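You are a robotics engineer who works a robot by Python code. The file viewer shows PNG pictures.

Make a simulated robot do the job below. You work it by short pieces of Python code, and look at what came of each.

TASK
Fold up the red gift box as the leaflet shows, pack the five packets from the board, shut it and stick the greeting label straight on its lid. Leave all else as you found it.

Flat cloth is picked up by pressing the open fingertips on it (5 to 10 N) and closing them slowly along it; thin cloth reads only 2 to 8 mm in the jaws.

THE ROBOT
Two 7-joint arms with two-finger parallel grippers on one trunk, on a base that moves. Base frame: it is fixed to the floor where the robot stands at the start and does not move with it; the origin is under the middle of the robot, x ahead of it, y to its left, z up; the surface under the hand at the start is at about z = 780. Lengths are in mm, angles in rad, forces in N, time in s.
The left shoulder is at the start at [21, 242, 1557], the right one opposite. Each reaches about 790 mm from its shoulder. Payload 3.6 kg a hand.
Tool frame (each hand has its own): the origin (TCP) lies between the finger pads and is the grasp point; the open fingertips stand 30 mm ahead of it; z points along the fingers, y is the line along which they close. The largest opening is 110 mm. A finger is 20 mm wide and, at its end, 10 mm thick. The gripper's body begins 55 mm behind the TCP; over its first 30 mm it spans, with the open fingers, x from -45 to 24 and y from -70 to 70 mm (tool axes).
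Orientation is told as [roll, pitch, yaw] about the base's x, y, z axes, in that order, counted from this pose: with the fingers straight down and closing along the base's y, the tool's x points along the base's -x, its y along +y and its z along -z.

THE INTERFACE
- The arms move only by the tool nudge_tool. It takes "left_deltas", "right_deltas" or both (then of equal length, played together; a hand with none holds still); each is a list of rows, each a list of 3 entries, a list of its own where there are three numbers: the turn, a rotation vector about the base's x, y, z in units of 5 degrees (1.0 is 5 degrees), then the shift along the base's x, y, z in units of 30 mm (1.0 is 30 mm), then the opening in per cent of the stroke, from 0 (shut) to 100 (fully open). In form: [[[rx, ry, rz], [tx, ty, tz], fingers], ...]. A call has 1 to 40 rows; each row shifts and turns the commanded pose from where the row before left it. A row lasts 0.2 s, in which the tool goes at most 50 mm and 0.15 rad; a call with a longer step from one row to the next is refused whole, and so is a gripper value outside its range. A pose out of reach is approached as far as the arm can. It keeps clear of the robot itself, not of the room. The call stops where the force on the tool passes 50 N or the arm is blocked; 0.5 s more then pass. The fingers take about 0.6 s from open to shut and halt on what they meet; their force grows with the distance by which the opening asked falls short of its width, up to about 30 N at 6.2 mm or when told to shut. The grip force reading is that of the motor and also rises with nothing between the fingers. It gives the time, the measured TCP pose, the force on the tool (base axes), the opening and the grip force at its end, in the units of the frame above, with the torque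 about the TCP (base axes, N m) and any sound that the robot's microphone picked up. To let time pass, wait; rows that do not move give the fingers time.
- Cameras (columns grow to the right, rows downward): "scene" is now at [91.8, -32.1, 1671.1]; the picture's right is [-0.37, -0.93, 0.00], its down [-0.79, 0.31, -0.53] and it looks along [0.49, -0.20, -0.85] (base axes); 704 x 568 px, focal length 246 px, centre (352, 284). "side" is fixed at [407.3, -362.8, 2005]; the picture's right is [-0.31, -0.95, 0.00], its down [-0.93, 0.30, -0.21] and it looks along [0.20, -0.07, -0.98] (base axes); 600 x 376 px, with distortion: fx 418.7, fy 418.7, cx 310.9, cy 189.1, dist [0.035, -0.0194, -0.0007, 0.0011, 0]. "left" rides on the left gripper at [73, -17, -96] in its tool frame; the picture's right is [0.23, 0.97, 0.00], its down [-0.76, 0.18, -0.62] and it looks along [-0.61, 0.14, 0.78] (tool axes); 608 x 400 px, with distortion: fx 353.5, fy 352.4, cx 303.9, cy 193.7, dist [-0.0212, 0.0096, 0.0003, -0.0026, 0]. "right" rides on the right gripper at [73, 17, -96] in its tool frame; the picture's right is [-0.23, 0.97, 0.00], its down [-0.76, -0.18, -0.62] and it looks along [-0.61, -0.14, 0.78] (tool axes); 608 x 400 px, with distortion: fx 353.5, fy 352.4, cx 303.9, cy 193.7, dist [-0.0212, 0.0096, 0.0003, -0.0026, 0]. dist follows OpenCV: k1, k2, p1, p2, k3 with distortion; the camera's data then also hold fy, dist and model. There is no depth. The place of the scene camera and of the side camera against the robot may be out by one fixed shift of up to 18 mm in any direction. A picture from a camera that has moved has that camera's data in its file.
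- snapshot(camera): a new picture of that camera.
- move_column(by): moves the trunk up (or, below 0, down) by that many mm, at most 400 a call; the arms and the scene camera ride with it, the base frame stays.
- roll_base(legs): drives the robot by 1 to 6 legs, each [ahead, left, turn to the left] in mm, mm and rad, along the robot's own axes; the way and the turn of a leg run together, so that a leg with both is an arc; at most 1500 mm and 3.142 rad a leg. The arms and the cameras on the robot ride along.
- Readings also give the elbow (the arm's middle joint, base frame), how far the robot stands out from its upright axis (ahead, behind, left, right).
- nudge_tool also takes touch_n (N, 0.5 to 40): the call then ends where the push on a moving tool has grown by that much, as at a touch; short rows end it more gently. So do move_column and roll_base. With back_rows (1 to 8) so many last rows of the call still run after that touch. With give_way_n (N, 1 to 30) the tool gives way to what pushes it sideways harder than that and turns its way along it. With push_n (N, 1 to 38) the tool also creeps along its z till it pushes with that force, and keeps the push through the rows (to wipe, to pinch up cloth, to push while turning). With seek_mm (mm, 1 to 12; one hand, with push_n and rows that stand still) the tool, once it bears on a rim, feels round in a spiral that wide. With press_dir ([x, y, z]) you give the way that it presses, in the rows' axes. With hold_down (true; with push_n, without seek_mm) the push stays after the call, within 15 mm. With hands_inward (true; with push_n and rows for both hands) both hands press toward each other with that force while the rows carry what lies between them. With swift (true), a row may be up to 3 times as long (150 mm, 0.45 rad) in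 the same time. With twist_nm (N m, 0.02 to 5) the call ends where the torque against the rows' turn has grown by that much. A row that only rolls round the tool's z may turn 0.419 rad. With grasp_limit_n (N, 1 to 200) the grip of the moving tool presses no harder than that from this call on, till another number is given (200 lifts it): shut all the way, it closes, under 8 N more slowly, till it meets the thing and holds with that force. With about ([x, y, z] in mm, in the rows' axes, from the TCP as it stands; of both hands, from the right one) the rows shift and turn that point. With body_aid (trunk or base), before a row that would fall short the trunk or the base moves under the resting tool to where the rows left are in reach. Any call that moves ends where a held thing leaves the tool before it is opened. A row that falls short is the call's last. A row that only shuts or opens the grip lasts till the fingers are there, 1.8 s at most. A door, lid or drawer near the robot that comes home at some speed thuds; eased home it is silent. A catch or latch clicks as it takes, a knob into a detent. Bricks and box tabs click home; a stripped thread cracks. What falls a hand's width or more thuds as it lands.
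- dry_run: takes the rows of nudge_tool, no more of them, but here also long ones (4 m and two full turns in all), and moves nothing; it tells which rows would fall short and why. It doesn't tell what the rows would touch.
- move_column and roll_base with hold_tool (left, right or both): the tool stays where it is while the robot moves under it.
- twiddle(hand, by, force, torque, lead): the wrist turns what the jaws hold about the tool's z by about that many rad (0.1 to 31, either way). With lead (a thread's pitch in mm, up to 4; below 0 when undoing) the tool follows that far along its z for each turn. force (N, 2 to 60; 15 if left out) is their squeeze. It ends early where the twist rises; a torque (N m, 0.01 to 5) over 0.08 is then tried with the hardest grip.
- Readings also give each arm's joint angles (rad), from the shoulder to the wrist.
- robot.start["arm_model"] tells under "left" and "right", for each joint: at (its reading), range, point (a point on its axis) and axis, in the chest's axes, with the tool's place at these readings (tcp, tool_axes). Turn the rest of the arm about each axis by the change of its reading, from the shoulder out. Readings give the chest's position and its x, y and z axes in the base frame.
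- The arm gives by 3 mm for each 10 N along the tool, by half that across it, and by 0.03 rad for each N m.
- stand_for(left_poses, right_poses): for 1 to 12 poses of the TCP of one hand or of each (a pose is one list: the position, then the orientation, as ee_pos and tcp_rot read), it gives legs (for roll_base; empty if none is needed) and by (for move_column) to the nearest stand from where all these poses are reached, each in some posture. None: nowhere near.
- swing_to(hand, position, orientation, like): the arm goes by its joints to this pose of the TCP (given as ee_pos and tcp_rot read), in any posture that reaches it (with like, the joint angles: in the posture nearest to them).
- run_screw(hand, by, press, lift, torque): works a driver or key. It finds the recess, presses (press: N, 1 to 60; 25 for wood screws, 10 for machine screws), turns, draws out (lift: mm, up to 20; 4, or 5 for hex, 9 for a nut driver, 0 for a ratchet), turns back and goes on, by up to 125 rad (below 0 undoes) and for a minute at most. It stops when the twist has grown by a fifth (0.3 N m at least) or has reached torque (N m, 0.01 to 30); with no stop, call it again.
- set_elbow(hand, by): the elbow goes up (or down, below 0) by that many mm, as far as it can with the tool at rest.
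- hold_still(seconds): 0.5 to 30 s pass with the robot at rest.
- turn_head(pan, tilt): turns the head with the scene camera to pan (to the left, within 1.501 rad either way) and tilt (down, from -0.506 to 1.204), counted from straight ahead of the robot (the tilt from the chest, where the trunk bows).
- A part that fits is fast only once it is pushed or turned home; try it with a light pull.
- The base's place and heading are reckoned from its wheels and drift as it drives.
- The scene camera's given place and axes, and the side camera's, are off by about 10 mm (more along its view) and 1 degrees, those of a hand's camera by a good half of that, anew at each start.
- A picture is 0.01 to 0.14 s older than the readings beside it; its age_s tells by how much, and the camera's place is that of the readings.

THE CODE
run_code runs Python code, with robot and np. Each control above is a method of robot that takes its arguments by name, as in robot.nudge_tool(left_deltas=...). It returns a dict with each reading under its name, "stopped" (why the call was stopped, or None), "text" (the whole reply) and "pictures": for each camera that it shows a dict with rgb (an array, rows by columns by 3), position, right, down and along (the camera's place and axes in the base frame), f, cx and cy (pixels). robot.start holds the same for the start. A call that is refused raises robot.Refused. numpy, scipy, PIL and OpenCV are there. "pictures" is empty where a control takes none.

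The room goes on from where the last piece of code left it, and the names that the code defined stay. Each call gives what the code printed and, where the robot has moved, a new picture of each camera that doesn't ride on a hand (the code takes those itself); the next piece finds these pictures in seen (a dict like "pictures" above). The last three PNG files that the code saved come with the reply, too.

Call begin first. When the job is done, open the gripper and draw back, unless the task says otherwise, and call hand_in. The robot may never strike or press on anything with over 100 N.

Request:
begin()

```text
The code runs in /workdir/runs/start0.
clock: 0.0
left_ee_pos: [345.3, 34.6, 1049.1]
left_tcp_rot: [0.0, 0.0, 0.0]
left_force: [-1.4, 0.0, 0.8]
left_moment: [0.05, 0.02, 0.0]
left_opening: 110.2
left_grip_force: 0.1
left_joint angles: [0.213, -0.082, -0.606, 1.386, 0.693, -1.96, 1.251]
left_elbow: [109.4, 201.7, 1258.7]
right_ee_pos: [388.5, -316.6, 1071.2]
right_tcp_rot: [0.001, 0.001, 0.0]
right_force: [-0.2, 0.5, -0.1]
right_moment: [-0.03, 0.04, -0.03]
right_opening: 110.0
right_grip_force: 0.1
right_joint angles: [0.202, -0.059, 0.311, 1.513, 2.318, 2.08, 2.128]
right_elbow: [112.2, -234.2, 1255.9]
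trunk travel left (down, up): [-670.0, 93.0]
robot x, y, heading: [-1.1, 0.6, 0.001]
stands out: [446.0, 273.0, 301.0, 387.0]
chest position: [0.7, 0.5, 1557.0]
chest axes: [[1.0, 0.0, -0.0023], [0.0, 1.0, 0.0001], [0.0023, -0.0001, 1.0]]
head pan, tilt: [-0.379, 1.012]
at 0 s; pictures: scene, side
```

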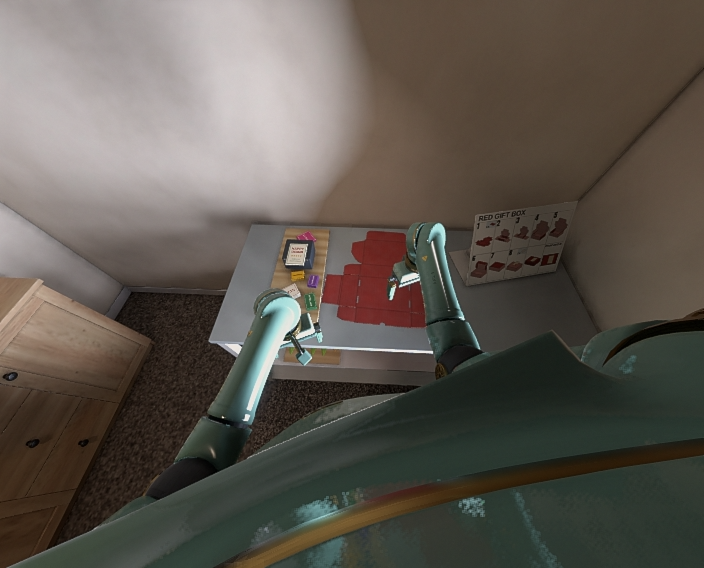

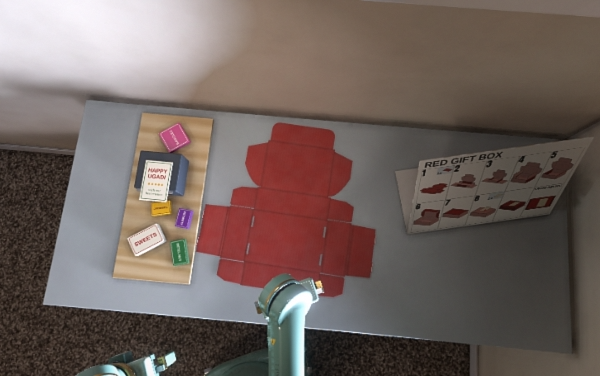

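```python
import numpy as np, cv2, json
from PIL import Image
s=robot.start
print(s.keys())
print(s['arm_model'])
for k,p in s['pictures'].items():
    print(k,{a:(b if a!='rgb' else b.shape) for a,b in p.items()})
p=s['pictures']['side']['rgb']
Image.fromarray(p).resize((1500,940),Image.LANCZOS).save('side.png')
for c in ['left','right']:
    r=robot.snapshot(camera=c)
    print(r.keys())
    p=r['pictures'][c]
    print({a:(b if a!='rgb' else b.shape) for a,b in p.items()})
    Image.fromarray(p['rgb']).save(c+'.png')
```

```text
dict_keys(['stopped', 'text', 'clock', 'left_ee_pos', 'left_tcp_rot', 'left_force', 'left_moment', 'left_opening', 'left_grip_force', 'left_joint angles', 'left_elbow', 'right_ee_pos', 'right_tcp_rot', 'right_force', 'right_moment', 'right_opening', 'right_grip_force', 'right_joint angles', 'right_elbow', 'trunk travel left (down, up)', 'robot x, y, heading', 'stands out', 'chest position', 'chest axes', 'head pan, tilt', 'pictures', 'arm_model'])
{'left': {'at': [0.21223, -0.08255, -0.60598, 1.38509, 0.6929, -1.95913, 1.25105], 'range': [[-1.15192, 2.96706], [-0.40143, 2.56563], [-2.56563, 2.56563], [0.03491, 2.51327], [-2.86234, 2.86234], [-2.86234, 2.86234], [-3.00197, 3.00197]], 'point': [[19.6, 173.8, 0.2], [19.6, 241.8, 0.2], [39.2, 234.1, -90.9], [108.3, 199.5, -297.3], [185.5, 147.4, -323.1], [345.8, 35.2, -316.1], [345.9, 35.2, -371.1]], 'axis': [[0.0, -1.0, 0.0001], [0.9775, 0.0, 0.2109], [-0.2102, 0.0826, 0.9742], [-0.5711, -0.8191, -0.0538], [-0.8187, 0.5731, -0.0357], [-0.8232, -0.2721, 0.4983], [-0.0023, 0.0001, 1.0]], 'slides': [False, False, False, False, False, False, False], 'tcp': [346.2, 35.1, -506.1], 'tool_axes': [[-1.0, 0.0001, -0.0023], [0.0001, 1.0, -0.0001], [0.0023, -0.0001, -1.0]]}, 'right': {'at': [0.20228, -0.06004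, 0.31067, 1.51407, 2.31815, 2.08043, 2.12738], 'range': [[-1.15192, 2.96706], [-0.40143, 2.56563], [-2.56563, 2.56563], [0.03491, 2.51327], [-2.86234, 2.86234], [-2.86234, 2.86234], [-3.00197, 3.00197]], 'point': [[19.6, -173.5, 0.3], [19.6, -241.6, 0.3], [38.4, -236.0, -91.2], [109.5, -231.8, -299.7], [201.0, -257.3, -317.6], [386.3, -316.3, -294.5], [386.5, -316.3, -349.5]], 'axis': [[0.0, -1.0, 0.0001], [-0.9795, 0.0, -0.2012], [0.2009, 0.0598, -0.9778], [-0.288, -0.9504, -0.1173], [0.9462, -0.3013, 0.1179], [0.7364, 0.4577, -0.4983], [0.0025, 0.0001, -1.0]], 'slides': [False, False, False, False, False, False, False], 'tcp': [386.8, -316.3, -484.5], 'tool_axes': [[-1.0, -0.0001, -0.0025], [-0.0001, 1.0, 0.0001], [0.0025, 0.0001, -1.0]]}}
scene {'position': array([  91.8,  -32.1, 1671.1]), 'right': array([-0.3697, -0.9292,  0.    ]), 'down': array([-0.7878,  0.3134, -0.5302]), 'along': array([ 0.4926, -0.196 , -0.8479]), 'f': 246.1, 'cx': 352.0, 'cy': 284.0, 'age_s': 0.029, 'rgb': (568, 704, 3)}
right {'position': array([ 314.2, -299.8, 1167.2]), 'right': array([ 2.264e-01,  9.741e-01, -6.000e-04]), 'down': array([ 0.7622, -0.1767,  0.6227]), 'along': array([ 0.6065, -0.1415, -0.7824]), 'f': 353.5, 'cx': 303.9, 'cy': 193.7, 'fy': 352.4, 'dist': array([-0.0212,  0.0096,  0.0003, -0.0026,  0.    ]), 'model': 'radial', 'age_s': 0.037, 'rgb': (400, 608, 3)}
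left {'position': array([ 274.6,   18.5, 1147.2]), 'right': array([-0.229 ,  0.9735,  0.0017]), 'down': array([0.7613, 0.178 , 0.6235]), 'along': array([ 0.6066,  0.144 , -0.7818]), 'f': 353.5, 'cx': 303.9, 'cy': 193.7, 'fy': 352.4, 'dist': array([-0.0212,  0.0096,  0.0003, -0.0026,  0.    ]), 'model': 'radial', 'age_s': 0.028, 'rgb': (400, 608, 3)}
side {'position': array([ 407.3, -362.8, 2005. ]), 'right': array([-0.3086, -0.9512,  0.    ]), 'down': array([-0.9295,  0.3015, -0.2122]), 'along': array([ 0.2019, -0.0655, -0.9772]), 'f': 418.7, 'cx': 310.9, 'cy': 189.1, 'fy': 418.7, 'dist': array([ 0.035 , -0.0194, -0.0007,  0.0011,  0.    ]), 'model': 'radial', 'age_s': 0.044, 'rgb': (376, 600, 3)}
dict_keys(['stopped', 'text', 'taken', 'pictures'])
{'position': array([ 274.6,   18.5, 1147.2]), 'right': array([-0.229 ,  0.9735,  0.0017]), 'down': array([0.7613, 0.178 , 0.6235]), 'along': array([ 0.6066,  0.144 , -0.7818]), 'f': 353.5, 'cx': 303.9, 'cy': 193.7, 'fy': 352.4, 'dist': array([-0.0212,  0.0096,  0.0003, -0.0026,  0.    ]), 'model': 'radial', 'age_s': 0.028, 'rgb': (400, 608, 3)}
dict_keys(['stopped', 'text', 'taken', 'pictures'])
{'position': array([ 314.2, -299.8, 1167.2]), 'right': array([ 2.264e-01,  9.741e-01, -6.000e-04]), 'down': array([ 0.7622, -0.1767,  0.6227]), 'along': array([ 0.6065, -0.1415, -0.7824]), 'f': 353.5, 'cx': 303.9, 'cy': 193.7, 'fy': 352.4, 'dist': array([-0.0212,  0.0096,  0.0003, -0.0026,  0.    ]), 'model': 'radial', 'age_s': 0.037, 'rgb': (400, 608, 3)}
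at 0 s; pictures: side.png, left.png, right.png
```

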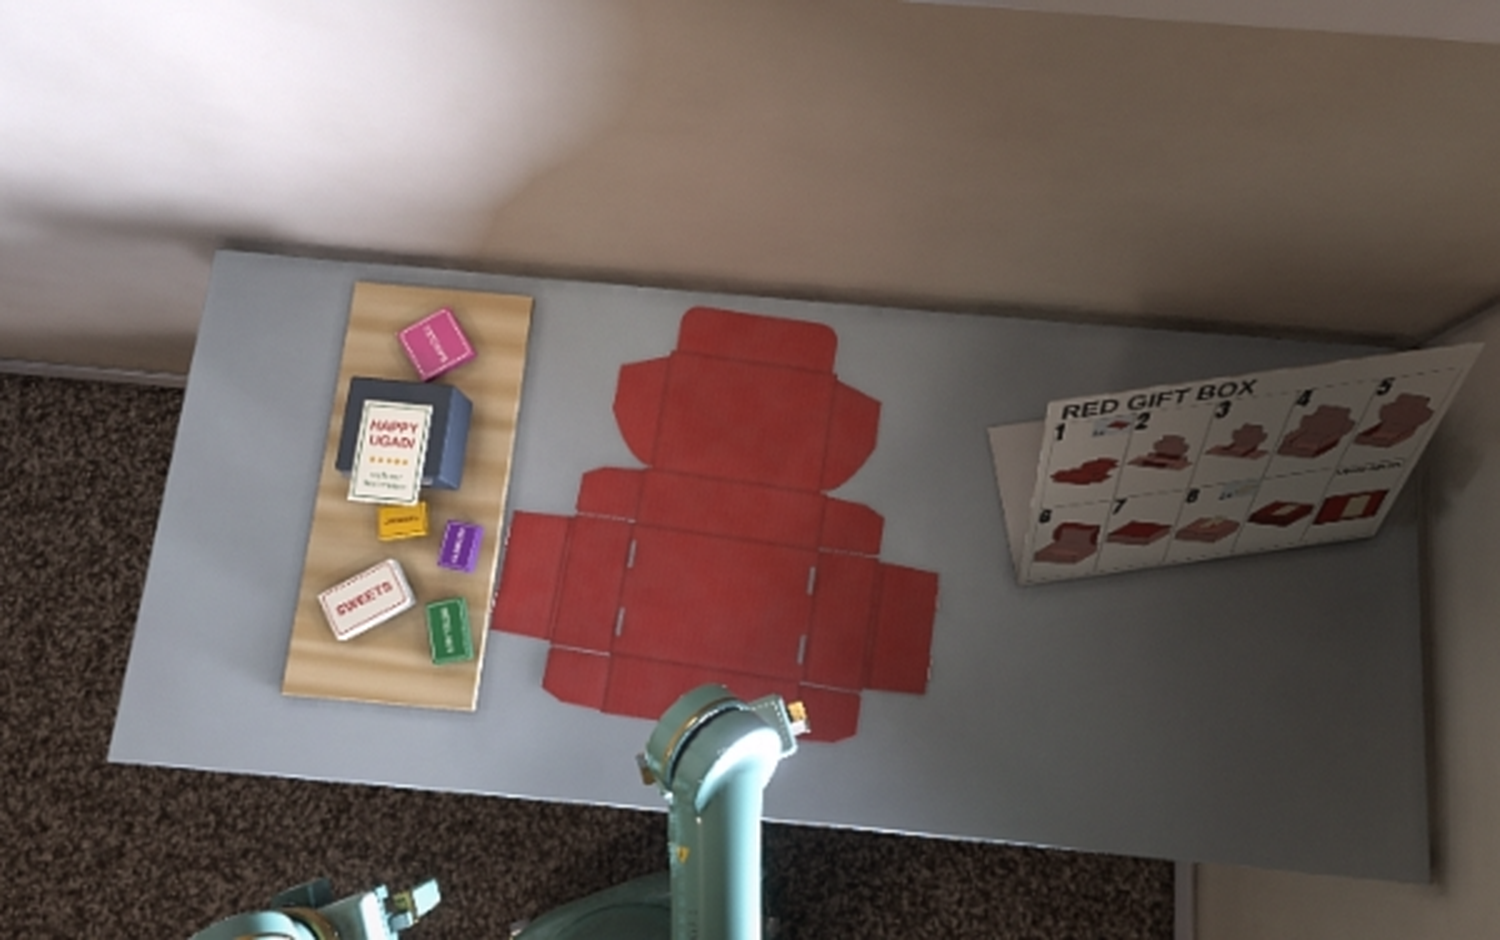

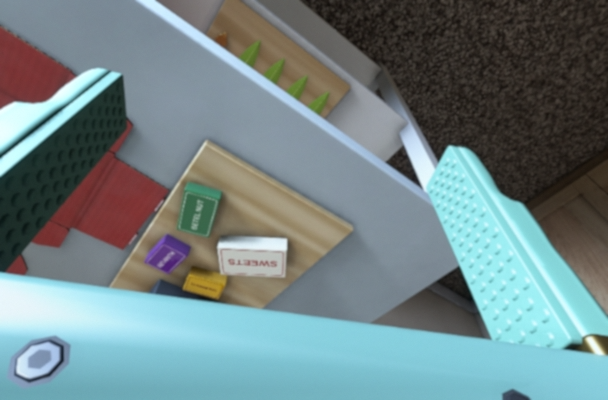

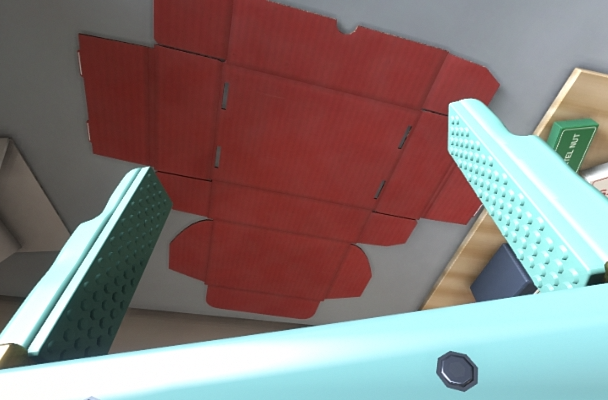

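```python
from scipy.spatial.transform import Rotation as Rot
np.set_printoptions(precision=1,suppress=True,linewidth=160)
R0=np.diag([-1.,1,-1])
def rpy2R(r): return Rot.from_euler('xyz',r).as_matrix()@R0
def R2rpy(R): return Rot.from_matrix(R@R0).as_euler('xyz')
def Kd(p):
    K=np.array([[p['f'],0,p['cx']],[0,p.get('fy',p['f']),p['cy']],[0,0,1.]])
    return K,np.array(p.get('dist',np.zeros(5)),float)
def ray(p,uv):
    K,d=Kd(p)
    n=cv2.undistortPoints(np.array([[uv]],float),K,d)[0,0]
    v=p['right']*n[0]+p['down']*n[1]+p['along']
    return p['position'],v/np.linalg.norm(v)
def onz(p,uv,z):
    o,v=ray(p,uv); return o+v*(z-o[2])/v[2]
def proj(p,X):
    K,d=Kd(p); X=np.atleast_2d(np.array(X,float))
    Rm=np.array([p['right'],p['down'],p['along']])
    Xc=(X-p['position'])@Rm.T
    return cv2.projectPoints(Xc,np.zeros(3),np.zeros(3),K,d)[0][:,0]
sp=robot.start['pictures']['side']
pts={'tabFL':(108,760),'tabBL':(217,250),'tabFR':(1430,882),'baseBL':(636,522),'baseBR':(818,549),'baseFL':(612,655),'baseFR':(802,682),'lidBL':(672,352),'lidBR':(836,374),'lidFL':(652,467),'lidFR':(828,492),'leafBL':(1022,585),'leafBR':(1375,537),'boardFL':(283,694),'boardFR':(475,710),'boardBR':(533,298)}
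for k,v in pts.items(): print(k,onz(sp,np.array(v)/2.5,780))
```

```text
tabFL [578.4 369.7 780. ]
tabBL [1145.2  131.3  780. ]
tabFR [   6.5 -980.   780. ]
baseBL [ 655.2 -267.2  780. ]
baseBR [ 558.1 -462.2  780. ]
baseFL [ 514.7 -197.3  780. ]
baseFR [ 418.1 -396.1  780. ]
lidBL [ 844.5 -368.8  780. ]
lidBR [ 755.7 -551.3  780. ]
lidFL [ 713.4 -304.2  780. ]
lidFR [ 619.4 -495.2  780. ]
leafBL [ 444.7 -675.2  780. ]
leafBR [  371.3 -1085.8   780. ]
boardFL [588.8 169.9 780. ]
boardFR [503.7 -32.4 780. ]
boardBR [ 964.6 -225.2  780. ]
at 0 s; pictures: none, as the robot has not moved
```

```python
ST={}
def upd(r):
    for k,v in r.items():
        if k not in('pictures','text'): ST[k]=v
    return r
upd(robot.start)
def pos(h): return np.array(ST[h+'_ee_pos'],float)
def rot(h): return rpy2R(ST[h+'_tcp_rot'])
def show(r=None):
    for h in('left','right'):
        print(h[0],pos(h),np.round(ST[h+'_tcp_rot'],3).tolist(),'F',ST[h+'_force'],'M',ST[h+'_moment'],'op',ST[h+'_opening'],'gf',ST[h+'_grip_force'])
    print('stopped',ST.get('stopped'),'t',ST['clock'])
r=upd(robot.roll_base(legs=[[0,0,-0.455],[0,-62,0]]))
print(r['text'])
r=upd(robot.turn_head(pan=0,tilt=1.0))
```

```text
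clock: 3.0
left_ee_pos: [302.2, -169.9, 1050.0]
left_tcp_rot: [0.001, 0.0, -0.443]
left_force: [0.0, -0.7, 0.6]
left_moment: [-0.01, 0.01, -0.03]
left_opening: 110.2
left_grip_force: 0.0
left_joint angles: [0.211, -0.082, -0.606, 1.386, 0.693, -1.96, 1.251]
left_elbow: [157.4, 81.9, 1260.6]
right_ee_pos: [188.3, -506.3, 1073.0]
right_tcp_rot: [-0.001, -0.001, -0.441]
right_force: [-0.3, -0.1, 0.7]
right_moment: [0.03, 0.01, -0.02]
right_opening: 110.0
right_grip_force: 0.0
right_joint angles: [0.202, -0.059, 0.311, 1.513, 2.318, 2.08, 2.128]
right_elbow: [-26.1, -311.9, 1256.6]
trunk travel left (down, up): [-670.0, 93.0]
robot x, y, heading: [-24.7, -54.2, -0.444]
stands out: [446.0, 309.0, 302.0, 386.0]
chest position: [-24.0, -53.1, 1556.7]
chest axes: [[0.903, -0.4297, -0.0023], [0.4297, 0.903, -0.0008], [0.0025, -0.0003, 1.0]]
head pan, tilt: [-0.379, 1.012]
at 4 s; pictures: scene, side
```

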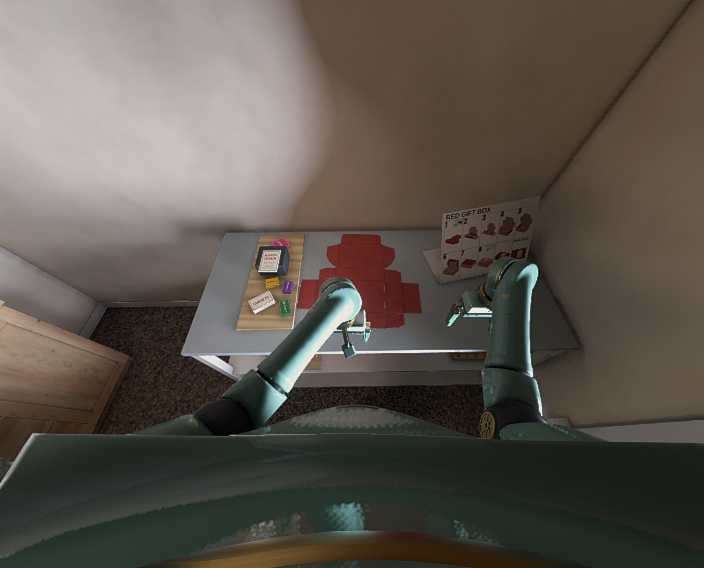

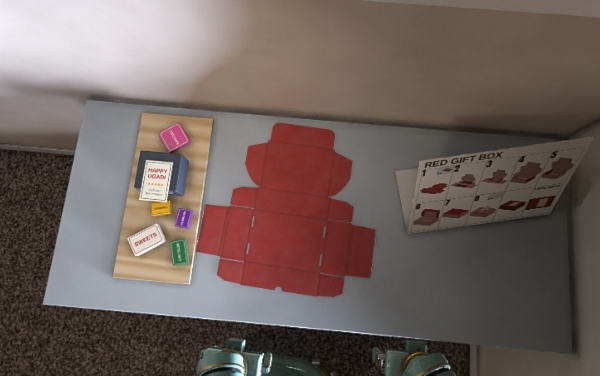

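```python
TH=-0.455; O=np.array([536.,-331,0])
def Rz(a): return Rot.from_euler('z',a).as_matrix()
def Ry(a): return Rot.from_euler('y',a).as_matrix()
def Rx(a): return Rot.from_euler('x',a).as_matrix()
D=np.pi/180
def W2B(p): return O+Rz(TH)@np.array(p,float)
def B2W(p): return Rz(-TH)@(np.array(p,float)-O)
def wpos(h): return B2W(pos(h))
def wrot(h): return Rz(-TH)@rot(h)
def wF(h): return Rz(-TH)@np.array(ST[h+'_force'])
def ori(yaw=0,pitch=0,roll=0):
    # deg, in W: roll about x, pitch about y, yaw about z, from fingers-down
    return Rz(yaw*D)@Ry(pitch*D)@Rx(roll*D)@R0
def frame(z,y):
    z=np.array(z,float);z/=np.linalg.norm(z);y=np.array(y,float);y=y-z*(y@z);y/=np.linalg.norm(y)
    return np.array([np.cross(y,z),y,z]).T
OP={'left':100.,'right':100.}
def show():
    for h in('left','right'):
        print(h[0],wpos(h),'rpy',R2rpy(wrot(h))/D,'F',wF(h),'M',ST[h+'_moment'],'op',ST[h+'_opening'],'gf',ST[h+'_grip_force'])
    print('stopped',ST.get('stopped'),'t',ST['clock'])
def mkrows(paths,step=30,astep=0.12,start=None):
    # paths: {hand:[(p,R,op_mm),...]} in W; equal numbers of waypoints
    cur={h:(start[h] if start and h in start else (wpos(h),wrot(h))) for h in paths}
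    op={h:OP[h] for h in paths}
    rows={h:[] for h in paths}
    n=len(next(iter(paths.values())))
    for i in range(n):
        seg={};N=1
        for h in paths:
            w=list(paths[h][i])+[None]*3
            p=cur[h][0] if w[0] is None else np.array(w[0],float)
            R=cur[h][1] if w[1] is None else w[1]
            if w[2] is not None: op[h]=float(np.clip(w[2]/1.1,0,100))
            dp=p-cur[h][0]; dr=Rot.from_matrix(R@cur[h][1].T).as_rotvec()
            N=max(N,int(np.ceil(np.linalg.norm(dp)/step-1e-6)),int(np.ceil(np.linalg.norm(dr)/astep-1e-6)))
            seg[h]=(dp,dr); cur[h]=(p,R)
        for h in paths:
            dp,dr=seg[h]
            rows[h]+=[[(Rz(TH)@dr/N/(5*D)).tolist(),(Rz(TH)@dp/N/30).tolist(),op[h]]]*N
    return rows,op,cur
def go(left=None,right=None,step=30,astep=0.12,dry=False,quiet=False,start=None,**kw):
    paths={}
    if left is not None: paths['left']=left
    if right is not None: paths['right']=right
    rows,op,cur=mkrows(paths,step,astep,start)
    n=len(next(iter(rows.values())))
    if dry:
        r=robot.dry_run(**{h+'_deltas':rows[h][:40] for h in rows}); print(n,r['text']); return r
    for i in range(0,n,40):
        r=upd(robot.nudge_tool(**{h+'_deltas':rows[h][i:i+40] for h in rows},**kw))
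        for h in rows: OP[h]=rows[h][min(i+39,n-1)][2]
        if r['stopped']: break
    if not quiet:
        show()
        ex=[l for l in r['text'].split('\n') if not any(l.startswith(k) for k in('clock','left_','right_','trunk','robot x','stands','chest','head'))]
        if ex: print(ex)
    return r
def snap(c,name=None,scale=1,flip=False,crop=None):
    p=robot.snapshot(camera=c)['pictures'][c]
    im=p['rgb']
    if crop: im=im[crop[1]:crop[3],crop[0]:crop[2]]
    if flip: im=im[::-1,::-1]
    im=Image.fromarray(np.ascontiguousarray(im))
    if scale!=1: im=im.resize((int(im.width*scale),int(im.height*scale)),Image.LANCZOS)
    if name is not False: im.save((name or c)+'.png')
    return p
show()
for k,v in pts.items(): print(k,B2W(onz(sp,np.array(v)/2.5,780)))
print(B2W(ST['chest position']))
for uv in [(1048,402),(1483,343),(1022,585),(1375,537)]:
    print([B2W(onz(sp,np.array(uv)/2.5,z)) for z in (780,900,1000)])
```

```text
l [-278.1   40.2 1050.2] rpy [0.1 0.  0.5] F [ 0.4 -0.  -0.6] M [0.01, -0.01, -0.02] op 110.2 gf 0.0
r [-235.3 -309.8 1070.9] rpy [-0.1 -0.1  0.8] F [-0.2  0.4  0.3] M [0.0, -0.02, 0.03] op 110.0 gf 0.0
stopped None t 4.3
tabFL [-269.8  648.1  780. ]
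tabBL [344.1 683.  780. ]
tabFR [-190.4 -815.7  780. ]
baseBL [ 79.1 109.7 780. ]
baseBR [  77.5 -108.2  780. ]
baseFL [-77.9 110.7 780. ]
baseFR [ -77.3 -110.3  780. ]
lidBL [293.7 101.6 780. ]
lidBR [ 294.1 -101.3  780. ]
lidFL [147.6 102.  780. ]
lidFR [ 147.1 -110.9  780. ]
leafBL [  69.2 -349.3  780. ]
leafBR [ 183.8 -750.3  780. ]
boardFL [-172.7  473.2  780. ]
boardFR [-160.2  254.   780. ]
boardBR [338.5 283.4 780. ]
[-624.4    0.9 1557.5]
[array([ 294.8, -360. ,  780. ]), array([ 255.9, -333.1,  900. ]), array([ 223.6, -310.6, 1000. ])]
[array([ 441.5, -872.4,  780. ]), array([ 388.3, -795.3,  900. ]), array([ 343.9, -731. , 1000. ])]
[array([  69.2, -349.3,  780. ]), array([  52.5, -323.5,  900. ]), array([  38.5, -301.9, 1000. ])]
[array([ 183.8, -750.3,  780. ]), array([ 155.8, -685.2,  900. ]), array([ 132.5, -630.9, 1000. ])]
at 4 s; pictures: none, as the robot has not moved
```

```python
go(left=[([-230,200,1100],ori())],right=[([-230,-310,1100],ori())])
r=upd(robot.move_column(by=-220,hold_tool='both')); print(r['text'])
CAM={'left':(np.array([73,-17,-96.]),),'right':(np.array([73,17,-96.]),)}
def camrel(h):
    p=robot.snapshot(camera=h)['pictures'][h]
    R=rot(h); Rc=np.array([p['right'],p['down'],p['along']]).T
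    return R.T@(p['position']-pos(h)), R.T@Rc
CAM={h:camrel(h) for h in('left','right')}
print(CAM)
def campose(h,cpos,target,up=(0,0,1),flip=True):
    a=np.array(target,float)-cpos; a/=np.linalg.norm(a)
    d=np.array(up,float)*(1 if flip else -1); d=d-a*(a@d); d/=np.linalg.norm(d)
    Rc=np.array([np.cross(d,a),d,a]).T
    R=Rc@CAM[h][1].T
    return np.array(cpos,float)-R@CAM[h][0],R
p,R=campose('right',np.array([-60,-600,1080.]),[200,-530,950])
print(p,R2rpy(R)/D)
go(right=[(p,R)],dry=True)
```

```text
l [-231.7  202.7 1101.8] rpy [-0.2 -0.1 -0.1] F [-0.6  0.3  0.3] M [-0.02, 0.0, 0.01] op 110.2 gf 0.1
r [-229.3 -310.5 1100. ] rpy [-0.1  0.1  0.1] F [-0.2 -0.3 -0.1] M [0.01, -0.02, 0.03] op 110.0 gf 0.1
stopped None t 6.0
["left joints allow a turn about the tool's z of: [4.363, -1.222]", "right joints allow a turn about the tool's z of: [0.524, -5.585]"]
clock: 7.7
left_ee_pos: [416.6, -47.0, 1103.8]
left_tcp_rot: [-0.003, -0.002, -0.456]
left_force: [0.4, -0.3, -0.8]
left_moment: [0.01, 0.01, -0.01]
left_opening: 110.2
left_grip_force: 0.0
left_joint angles: [0.257, 0.023, -0.161, 1.772, 1.22, -2.7, 1.321]
left_elbow: [194.5, 110.8, 1196.7]
left hand out of reach, approached as far as the arm can: row 1
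right_ee_pos: [193.2, -509.3, 1100.1]
right_tcp_rot: [-0.001, 0.001, -0.453]
right_force: [0.6, -0.8, 0.3]
right_moment: [0.04, 0.0, 0.04]
right_opening: 110.0
right_grip_force: 0.0
right_joint angles: [0.232, 0.136, 0.11, 1.763, 2.14, 2.667, 1.941]
right_elbow: [-37.9, -366.0, 1199.4]
trunk travel left (down, up): [-602.0, 161.0]
robot x, y, heading: [-24.7, -54.2, -0.444]
stands out: [449.0, 309.0, 298.0, 385.0]
chest position: [-23.6, -55.3, 1491.1]
chest axes: [[0.9029, -0.4297, -0.0068], [0.4297, 0.903, -0.0001], [0.0062, -0.0028, 1.0]]
head pan, tilt: [0.002, 0.998]
{'left': (array([ 72.2, -16.3, -97.2]), array([[ 0.2, -0.8, -0.6],
       [ 1. ,  0.2,  0.1],
       [ 0. , -0.6,  0.8]])), 'right': (array([ 73.2,  18.2, -95.9]), array([[-0.2, -0.8, -0.6],
       [ 1. , -0.2, -0.1],
       [-0. , -0.6,  0.8]]))}
[  46.  -572.6 1026.2] [ -6.2 -25.   29.6]
13 right hand would fall short: row 9, 10, 11, 12, 13 (row 9: the arm is stretched; short by 28.0 mm and 0.035 rad; the last pose is in reach with the trunk moved by -450.0 mm; with body_aid the robot looks for a place from which the rows are in reach)
at 8 s; pictures: scene, side
```

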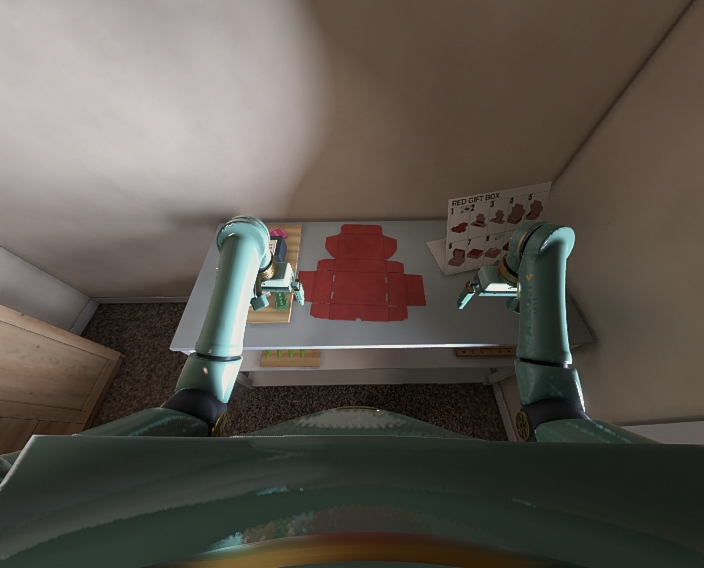

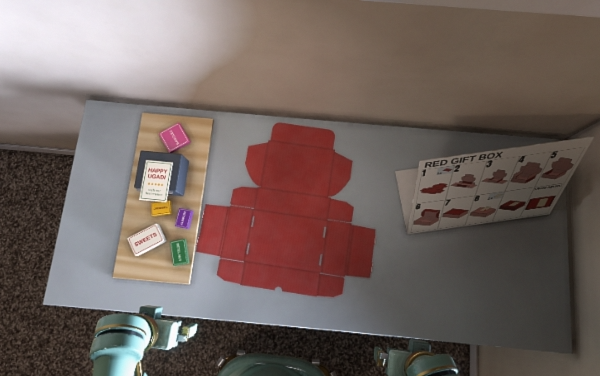

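```python
go(left=[([-290,220,1080],ori())],right=[([-290,-280,1080],ori())])
r=upd(robot.move_column(by=-170)); print(r['text'])
print(B2W(ST['chest position']))
go(right=[(p,R)],dry=True)
snap('left');snap('right')
```

```text
l [-291.7  220.5 1077.5] rpy [-0.1 -0.1 -0.1] F [-0.2 -0.4  0.3] M [-0.03, 0.01, 0.02] op 110.2 gf 0.1
r [-290.1 -280.1 1078.3] rpy [-0.1 -0.2 -0.4] F [ 0.7 -0.1 -0.3] M [0.03, 0.01, 0.01] op 110.0 gf 0.1
stopped None t 8.8
["left joints allow a turn about the tool's z of: [4.538, -0.524]", "right joints allow a turn about the tool's z of: [0.524, -5.76]"]
clock: 11.4
left_ee_pos: [371.6, -6.0, 909.4]
left_tcp_rot: [0.004, -0.002, -0.452]
left_force: [-0.3, 0.2, -0.8]
left_moment: [-0.01, 0.02, -0.02]
left_opening: 110.2
left_grip_force: 0.1
left_joint angles: [0.054, 0.091, -0.159, 2.012, 1.197, -2.649, 1.293]
left_elbow: [147.8, 154.7, 1006.8]
right_ee_pos: [152.5, -452.6, 911.7]
right_tcp_rot: [0.002, -0.004, -0.463]
right_force: [0.4, -0.1, 1.1]
right_moment: [0.02, -0.01, -0.01]
right_opening: 110.0
right_grip_force: 0.1
right_joint angles: [0.021, 0.077, 0.086, 2.03, 2.115, 2.66, 1.997]
right_elbow: [-87.3, -322.2, 1005.1]
trunk travel left (down, up): [-432.0, 331.0]
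robot x, y, heading: [-24.7, -54.2, -0.444]
stands out: [391.0, 309.0, 319.0, 354.0]
chest position: [-8.3, -63.1, 1319.4]
chest axes: [[0.9016, -0.4291, -0.0549], [0.4297, 0.903, -0.0003], [0.0497, -0.0233, 0.9985]]
head pan, tilt: [0.002, 0.998]
[-606.7    1.4 1319.4]
16 right hand would fall short: row 14, 15, 16 (row 14: the arm is stretched; short by 21.0 mm and 0.017 rad; the last pose is in reach with the trunk moved by -300.0 mm; with body_aid the robot looks for a place from which the rows are in reach)
at 11 s; pictures: scene, side, left.png, right.png
```

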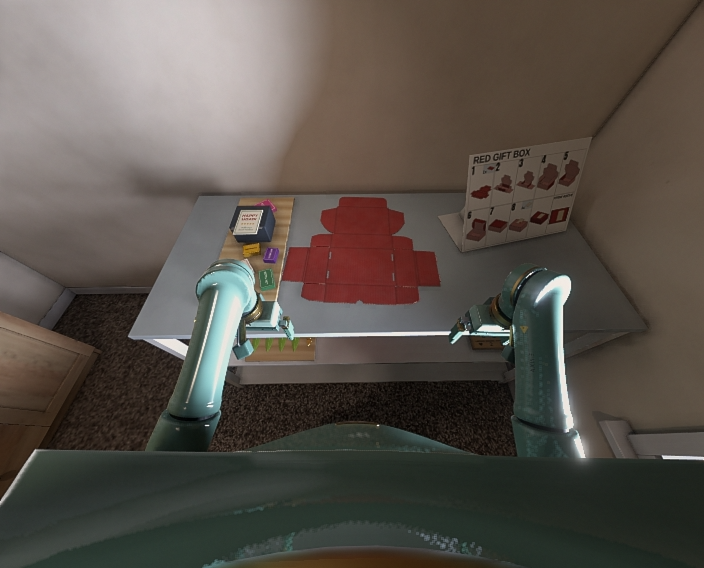

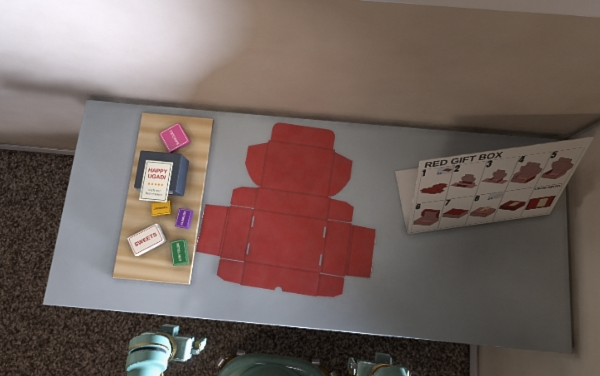

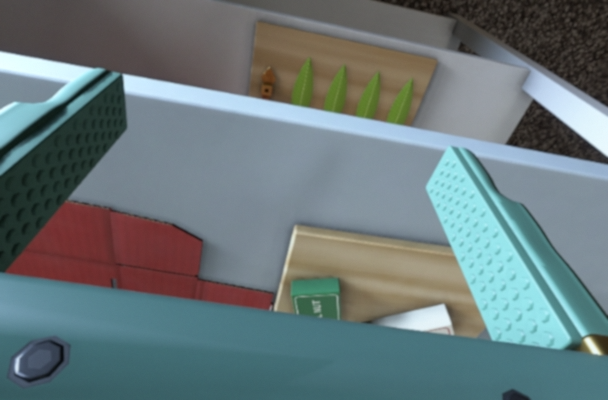

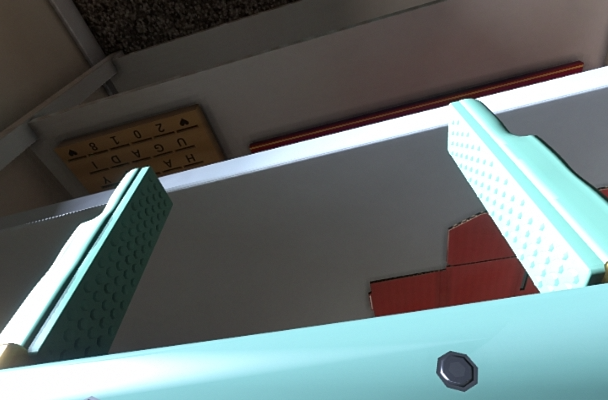

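```python
def tri(obs):
    A=np.zeros((3,3));b=np.zeros(3)
    for p,uv in obs:
        o,v=ray(p,uv);M=np.eye(3)-np.outer(v,v);A+=M;b+=M@o
    X=np.linalg.solve(A,b)
    return X,[np.linalg.norm(np.cross(X-ray(p,uv)[0],ray(p,uv)[1])) for p,uv in obs]
sc=seen['scene'];sd=seen['side']
for z in (0,200,300,400,600): print(z,B2W(onz(sc,(365,422),z)),B2W(onz(sd,(272,352),z)))
print(B2W([-24.7,-54.2,0]))
print(B2W(onz(sc,(365,336),780)),B2W(onz(sd,(272,322),780)))
Image.fromarray(sc['rgb'][120:270,420:610]).resize((1330,1050),Image.LANCZOS).save('a.png')
```

```text
0 [-415.1  -62.1    0. ] [-438.1   44.2    0. ]
200 [-427.4  -52.9  200. ] [-404.5   31.3  200. ]
300 [-433.5  -48.4  300. ] [-387.8   24.8  300. ]
400 [-439.7  -43.8  400. ] [-371.    18.4  400. ]
600 [-451.9  -34.6  600. ] [-337.4    5.5  600. ]
[-625.3    2.2    0. ]
[-254.   -29.9  780. ] [-229.7    6.5  780. ]
at 11 s; pictures: a.png
```

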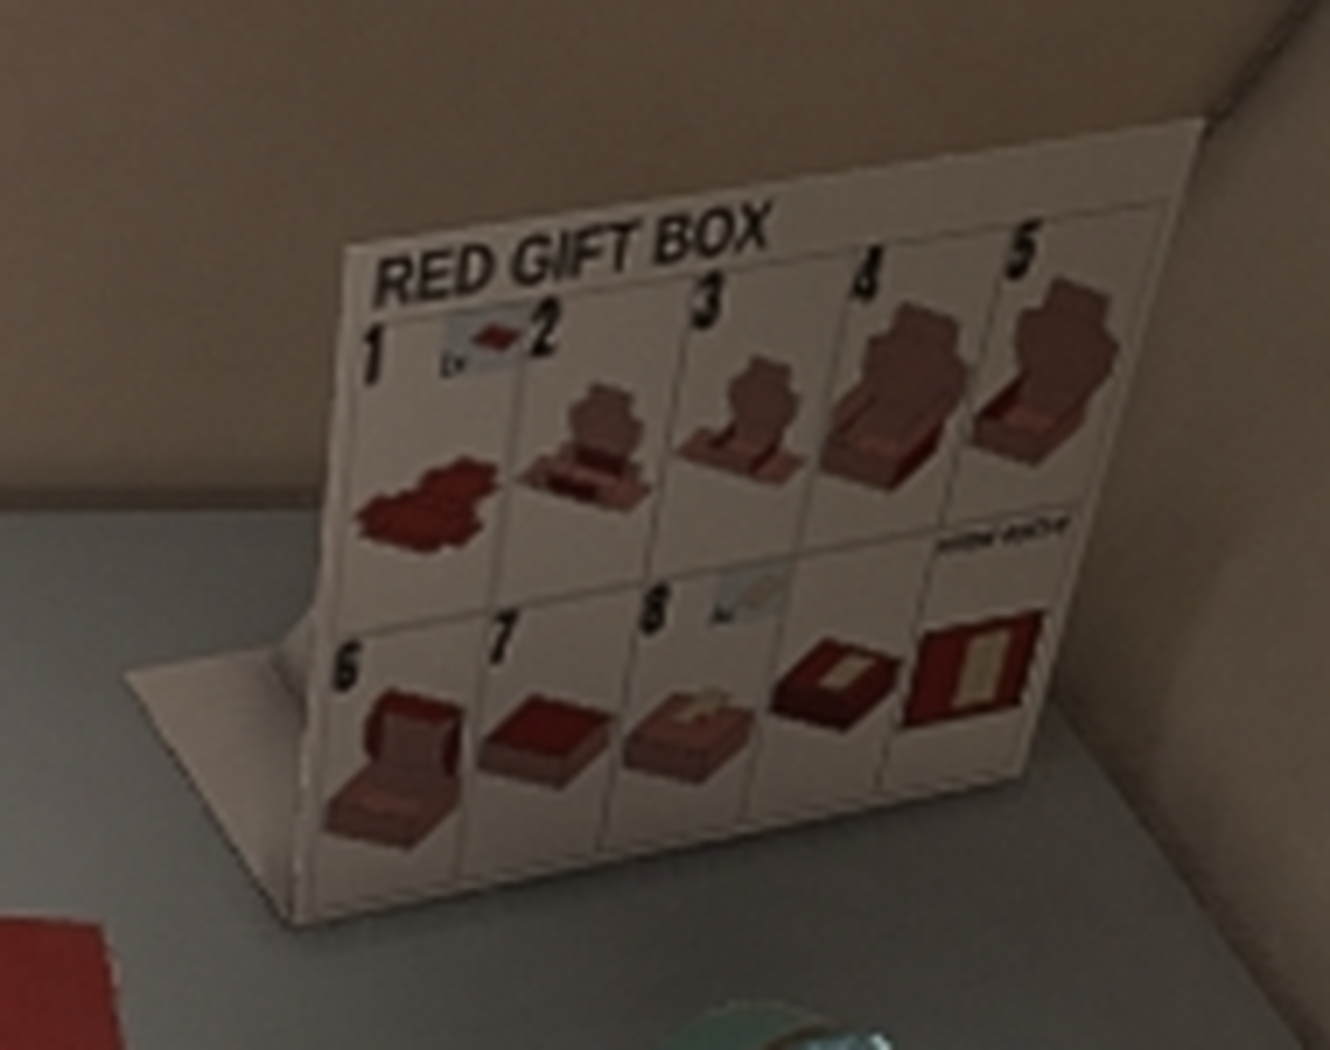

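```python
r=upd(robot.roll_base(legs=[[100,0,0]])); print(r['text'])
p,R=campose('right',np.array([-70,-590,1050.]),[200,-530,960])
go(right=[(p,R)],dry=True)
```

```text
clock: 13.1
left_ee_pos: [459.4, -46.2, 909.0]
left_tcp_rot: [0.004, -0.001, -0.45]
left_force: [0.2, 0.0, 0.1]
left_moment: [0.02, 0.04, 0.0]
left_opening: 110.2
left_grip_force: 0.0
left_joint angles: [0.054, 0.091, -0.159, 2.009, 1.197, -2.648, 1.293]
left_elbow: [239.2, 117.1, 1003.6]
right_ee_pos: [241.8, -494.7, 909.3]
right_tcp_rot: [0.002, -0.002, -0.461]
right_force: [-0.3, 0.1, -0.5]
right_moment: [-0.02, 0.0, 0.01]
right_opening: 110.0
right_grip_force: 0.0
right_joint angles: [0.021, 0.077, 0.087, 2.028, 2.115, 2.66, 1.998]
right_elbow: [3.1, -365.4, 1004.2]
trunk travel left (down, up): [-433.0, 330.0]
robot x, y, heading: [61.2, -97.0, -0.437]
stands out: [391.0, 319.0, 319.0, 354.0]
chest position: [78.9, -104.5, 1318.2]
chest axes: [[0.9029, -0.4264, -0.0546], [0.427, 0.9042, 0.0], [0.0493, -0.0233, 0.9985]]
head pan, tilt: [0.002, 0.998]
13 every row is in reach
at 13 s; pictures: scene, side
```

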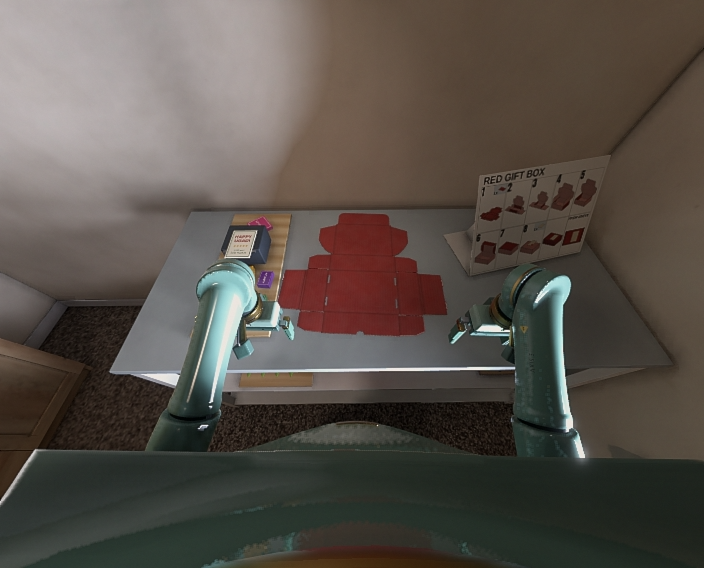

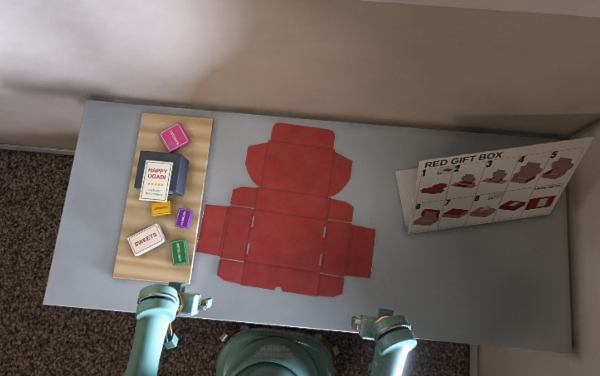

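```python
go(right=[(p,R)])
pl=snap('right','a',2.5,flip=True)
```

```text
l [-193.5  222.4  908.6] rpy [ 0.2 -0.1  0.3] F [-0.6  0.6  0. ] M [0.03, 0.01, -0.01] op 110.2 gf 0.1
r [  45.1 -565.7 1013.3] rpy [ -8.7 -32.5  28.3] F [-0.2  0.4  0.1] M [0.03, -0.02, -0.01] op 110.0 gf 0.0
stopped None t 16.3
["right joints allow a turn about the tool's z of: [1.92, -4.363]"]
at 16 s; pictures: scene, side, a.png
```

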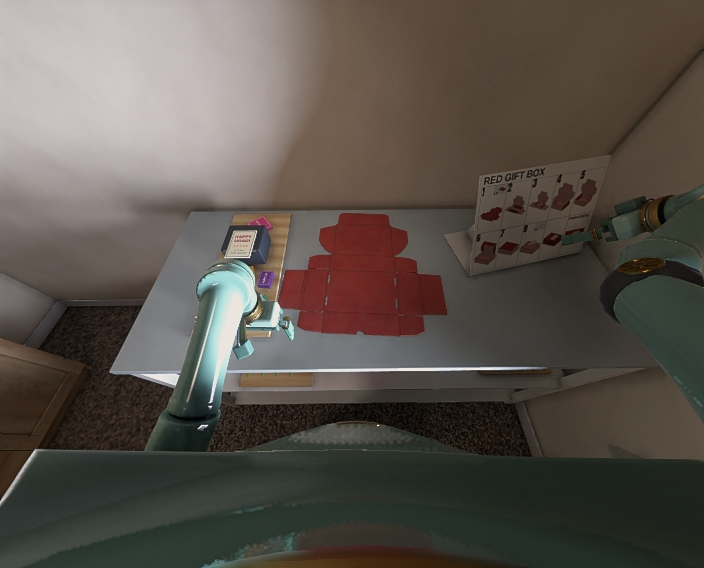

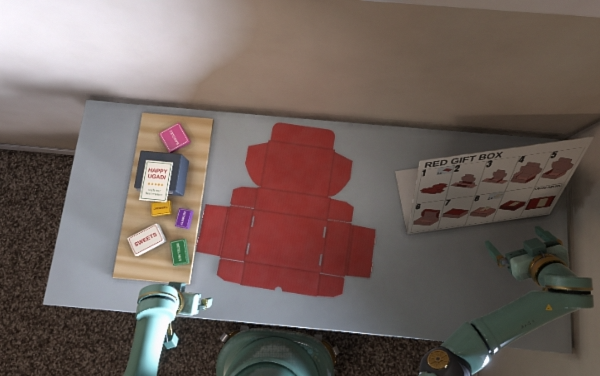

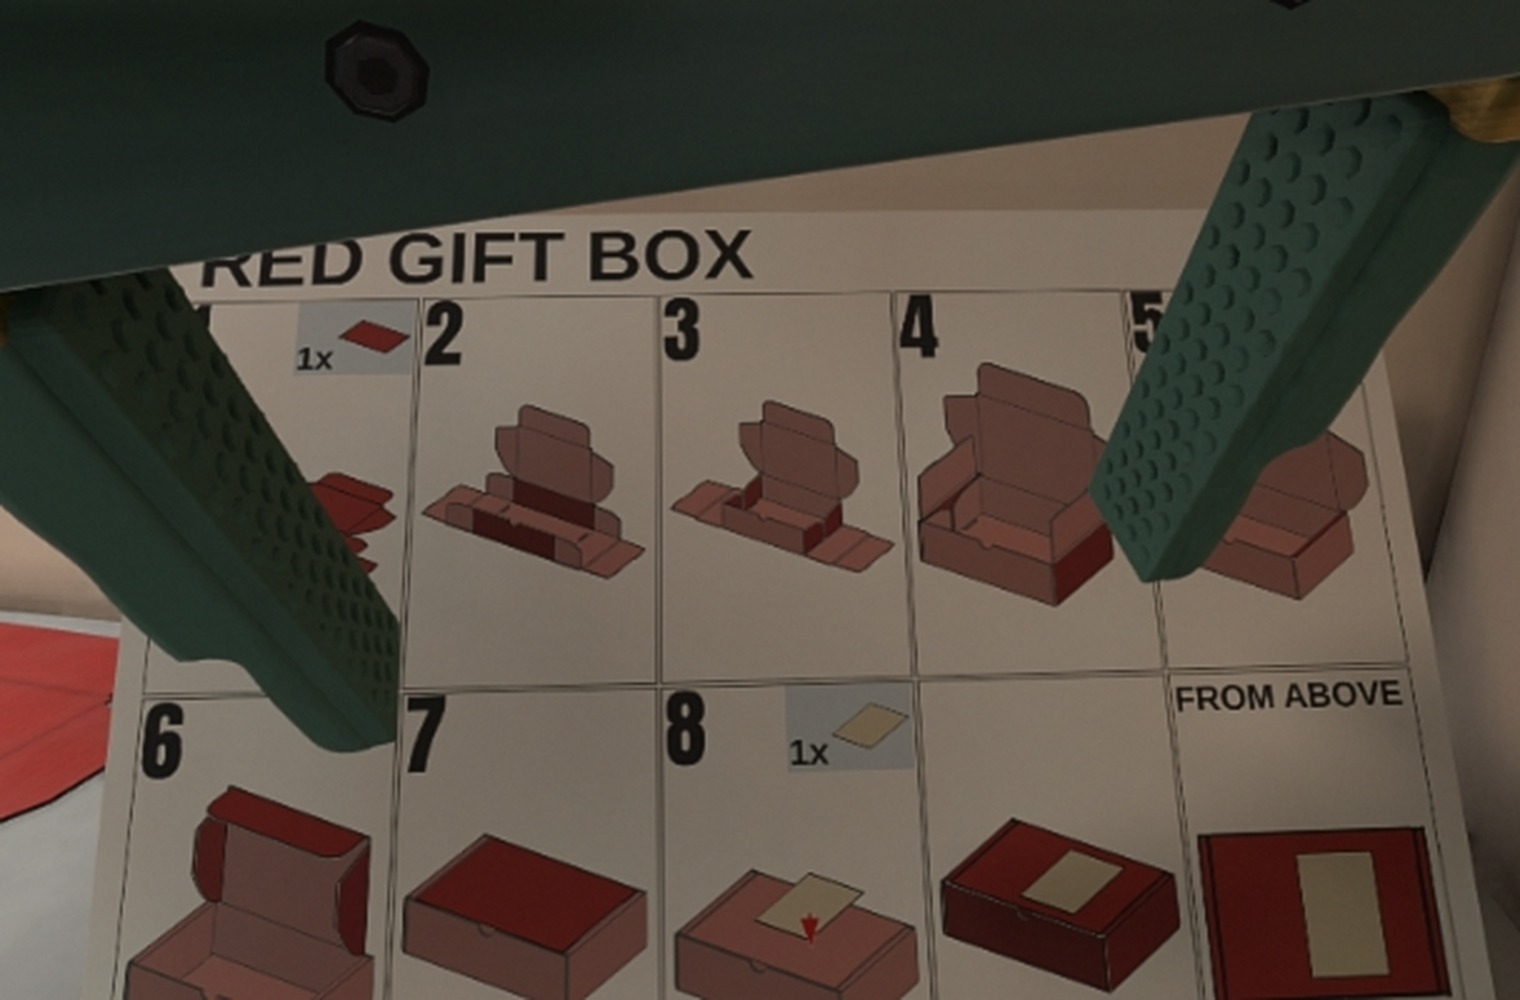

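```python
def bright(im,g=1.8): return (255*np.clip(im/255.*g,0,1)**0.85).astype(np.uint8)
def view(h,cpos,tgt,name,scale=2.2,**k):
    p,R=campose(h,np.array(cpos,float),tgt,**k)
    go(**{h:[(p,R)]},quiet=True)
    q=robot.snapshot(camera=h)['pictures'][h]
    im=Image.fromarray(bright(q['rgb'][::-1,::-1]));im.resize((int(608*scale),int(400*scale)),Image.LANCZOS).save(name+'.png')
    return q
q1=view('right',[-20,-580,1020],[230,-640,975],'a');show()
q2=view('right',[-50,-580,960],[200,-660,875],'b');show()
q3=view('right',[-90,-470,970],[150,-400,900],'c');show()
```

```text
l [-193.6  222.2  908.7] rpy [ 0.2 -0.1  0.3] F [-0.1  0.6 -0.7] M [0.02, 0.01, -0.02] op 110.2 gf 0.0
r [  96.8 -609.1  996.7] rpy [-11.6 -40.1   3.7] F [-0.4  0.   0. ] M [0.0, 0.04, -0.02] op 110.0 gf 0.0
stopped None t 17.5
l [-193.   222.5  908.8] rpy [ 0.2 -0.1  0.3] F [ 0.1 -1.2  0.2] M [-0.02, 0.02, -0.03] op 110.2 gf 0.2
r [  75.9 -612.8  955.5] rpy [ -9.5 -36.2   0.4] F [-0.2  0.4 -0.6] M [-0.02, -0.03, 0.02] op 110.0 gf 0.0
stopped None t 18.3
l [-193.3  222.   908.7] rpy [ 0.2 -0.1  0.3] F [-0.4 -0.5 -0.4] M [-0.03, 0.06, 0.03] op 110.2 gf 0.0
r [  19.7 -438.9  935.7] rpy [ -9.4 -34.6  32.4] F [-0.4 -0.3 -0.6] M [0.01, 0.0, -0.07] op 110.0 gf 0.1
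stopped None t 20.4
at 20 s; pictures: scene, side, a.png, b.png, c.png
```

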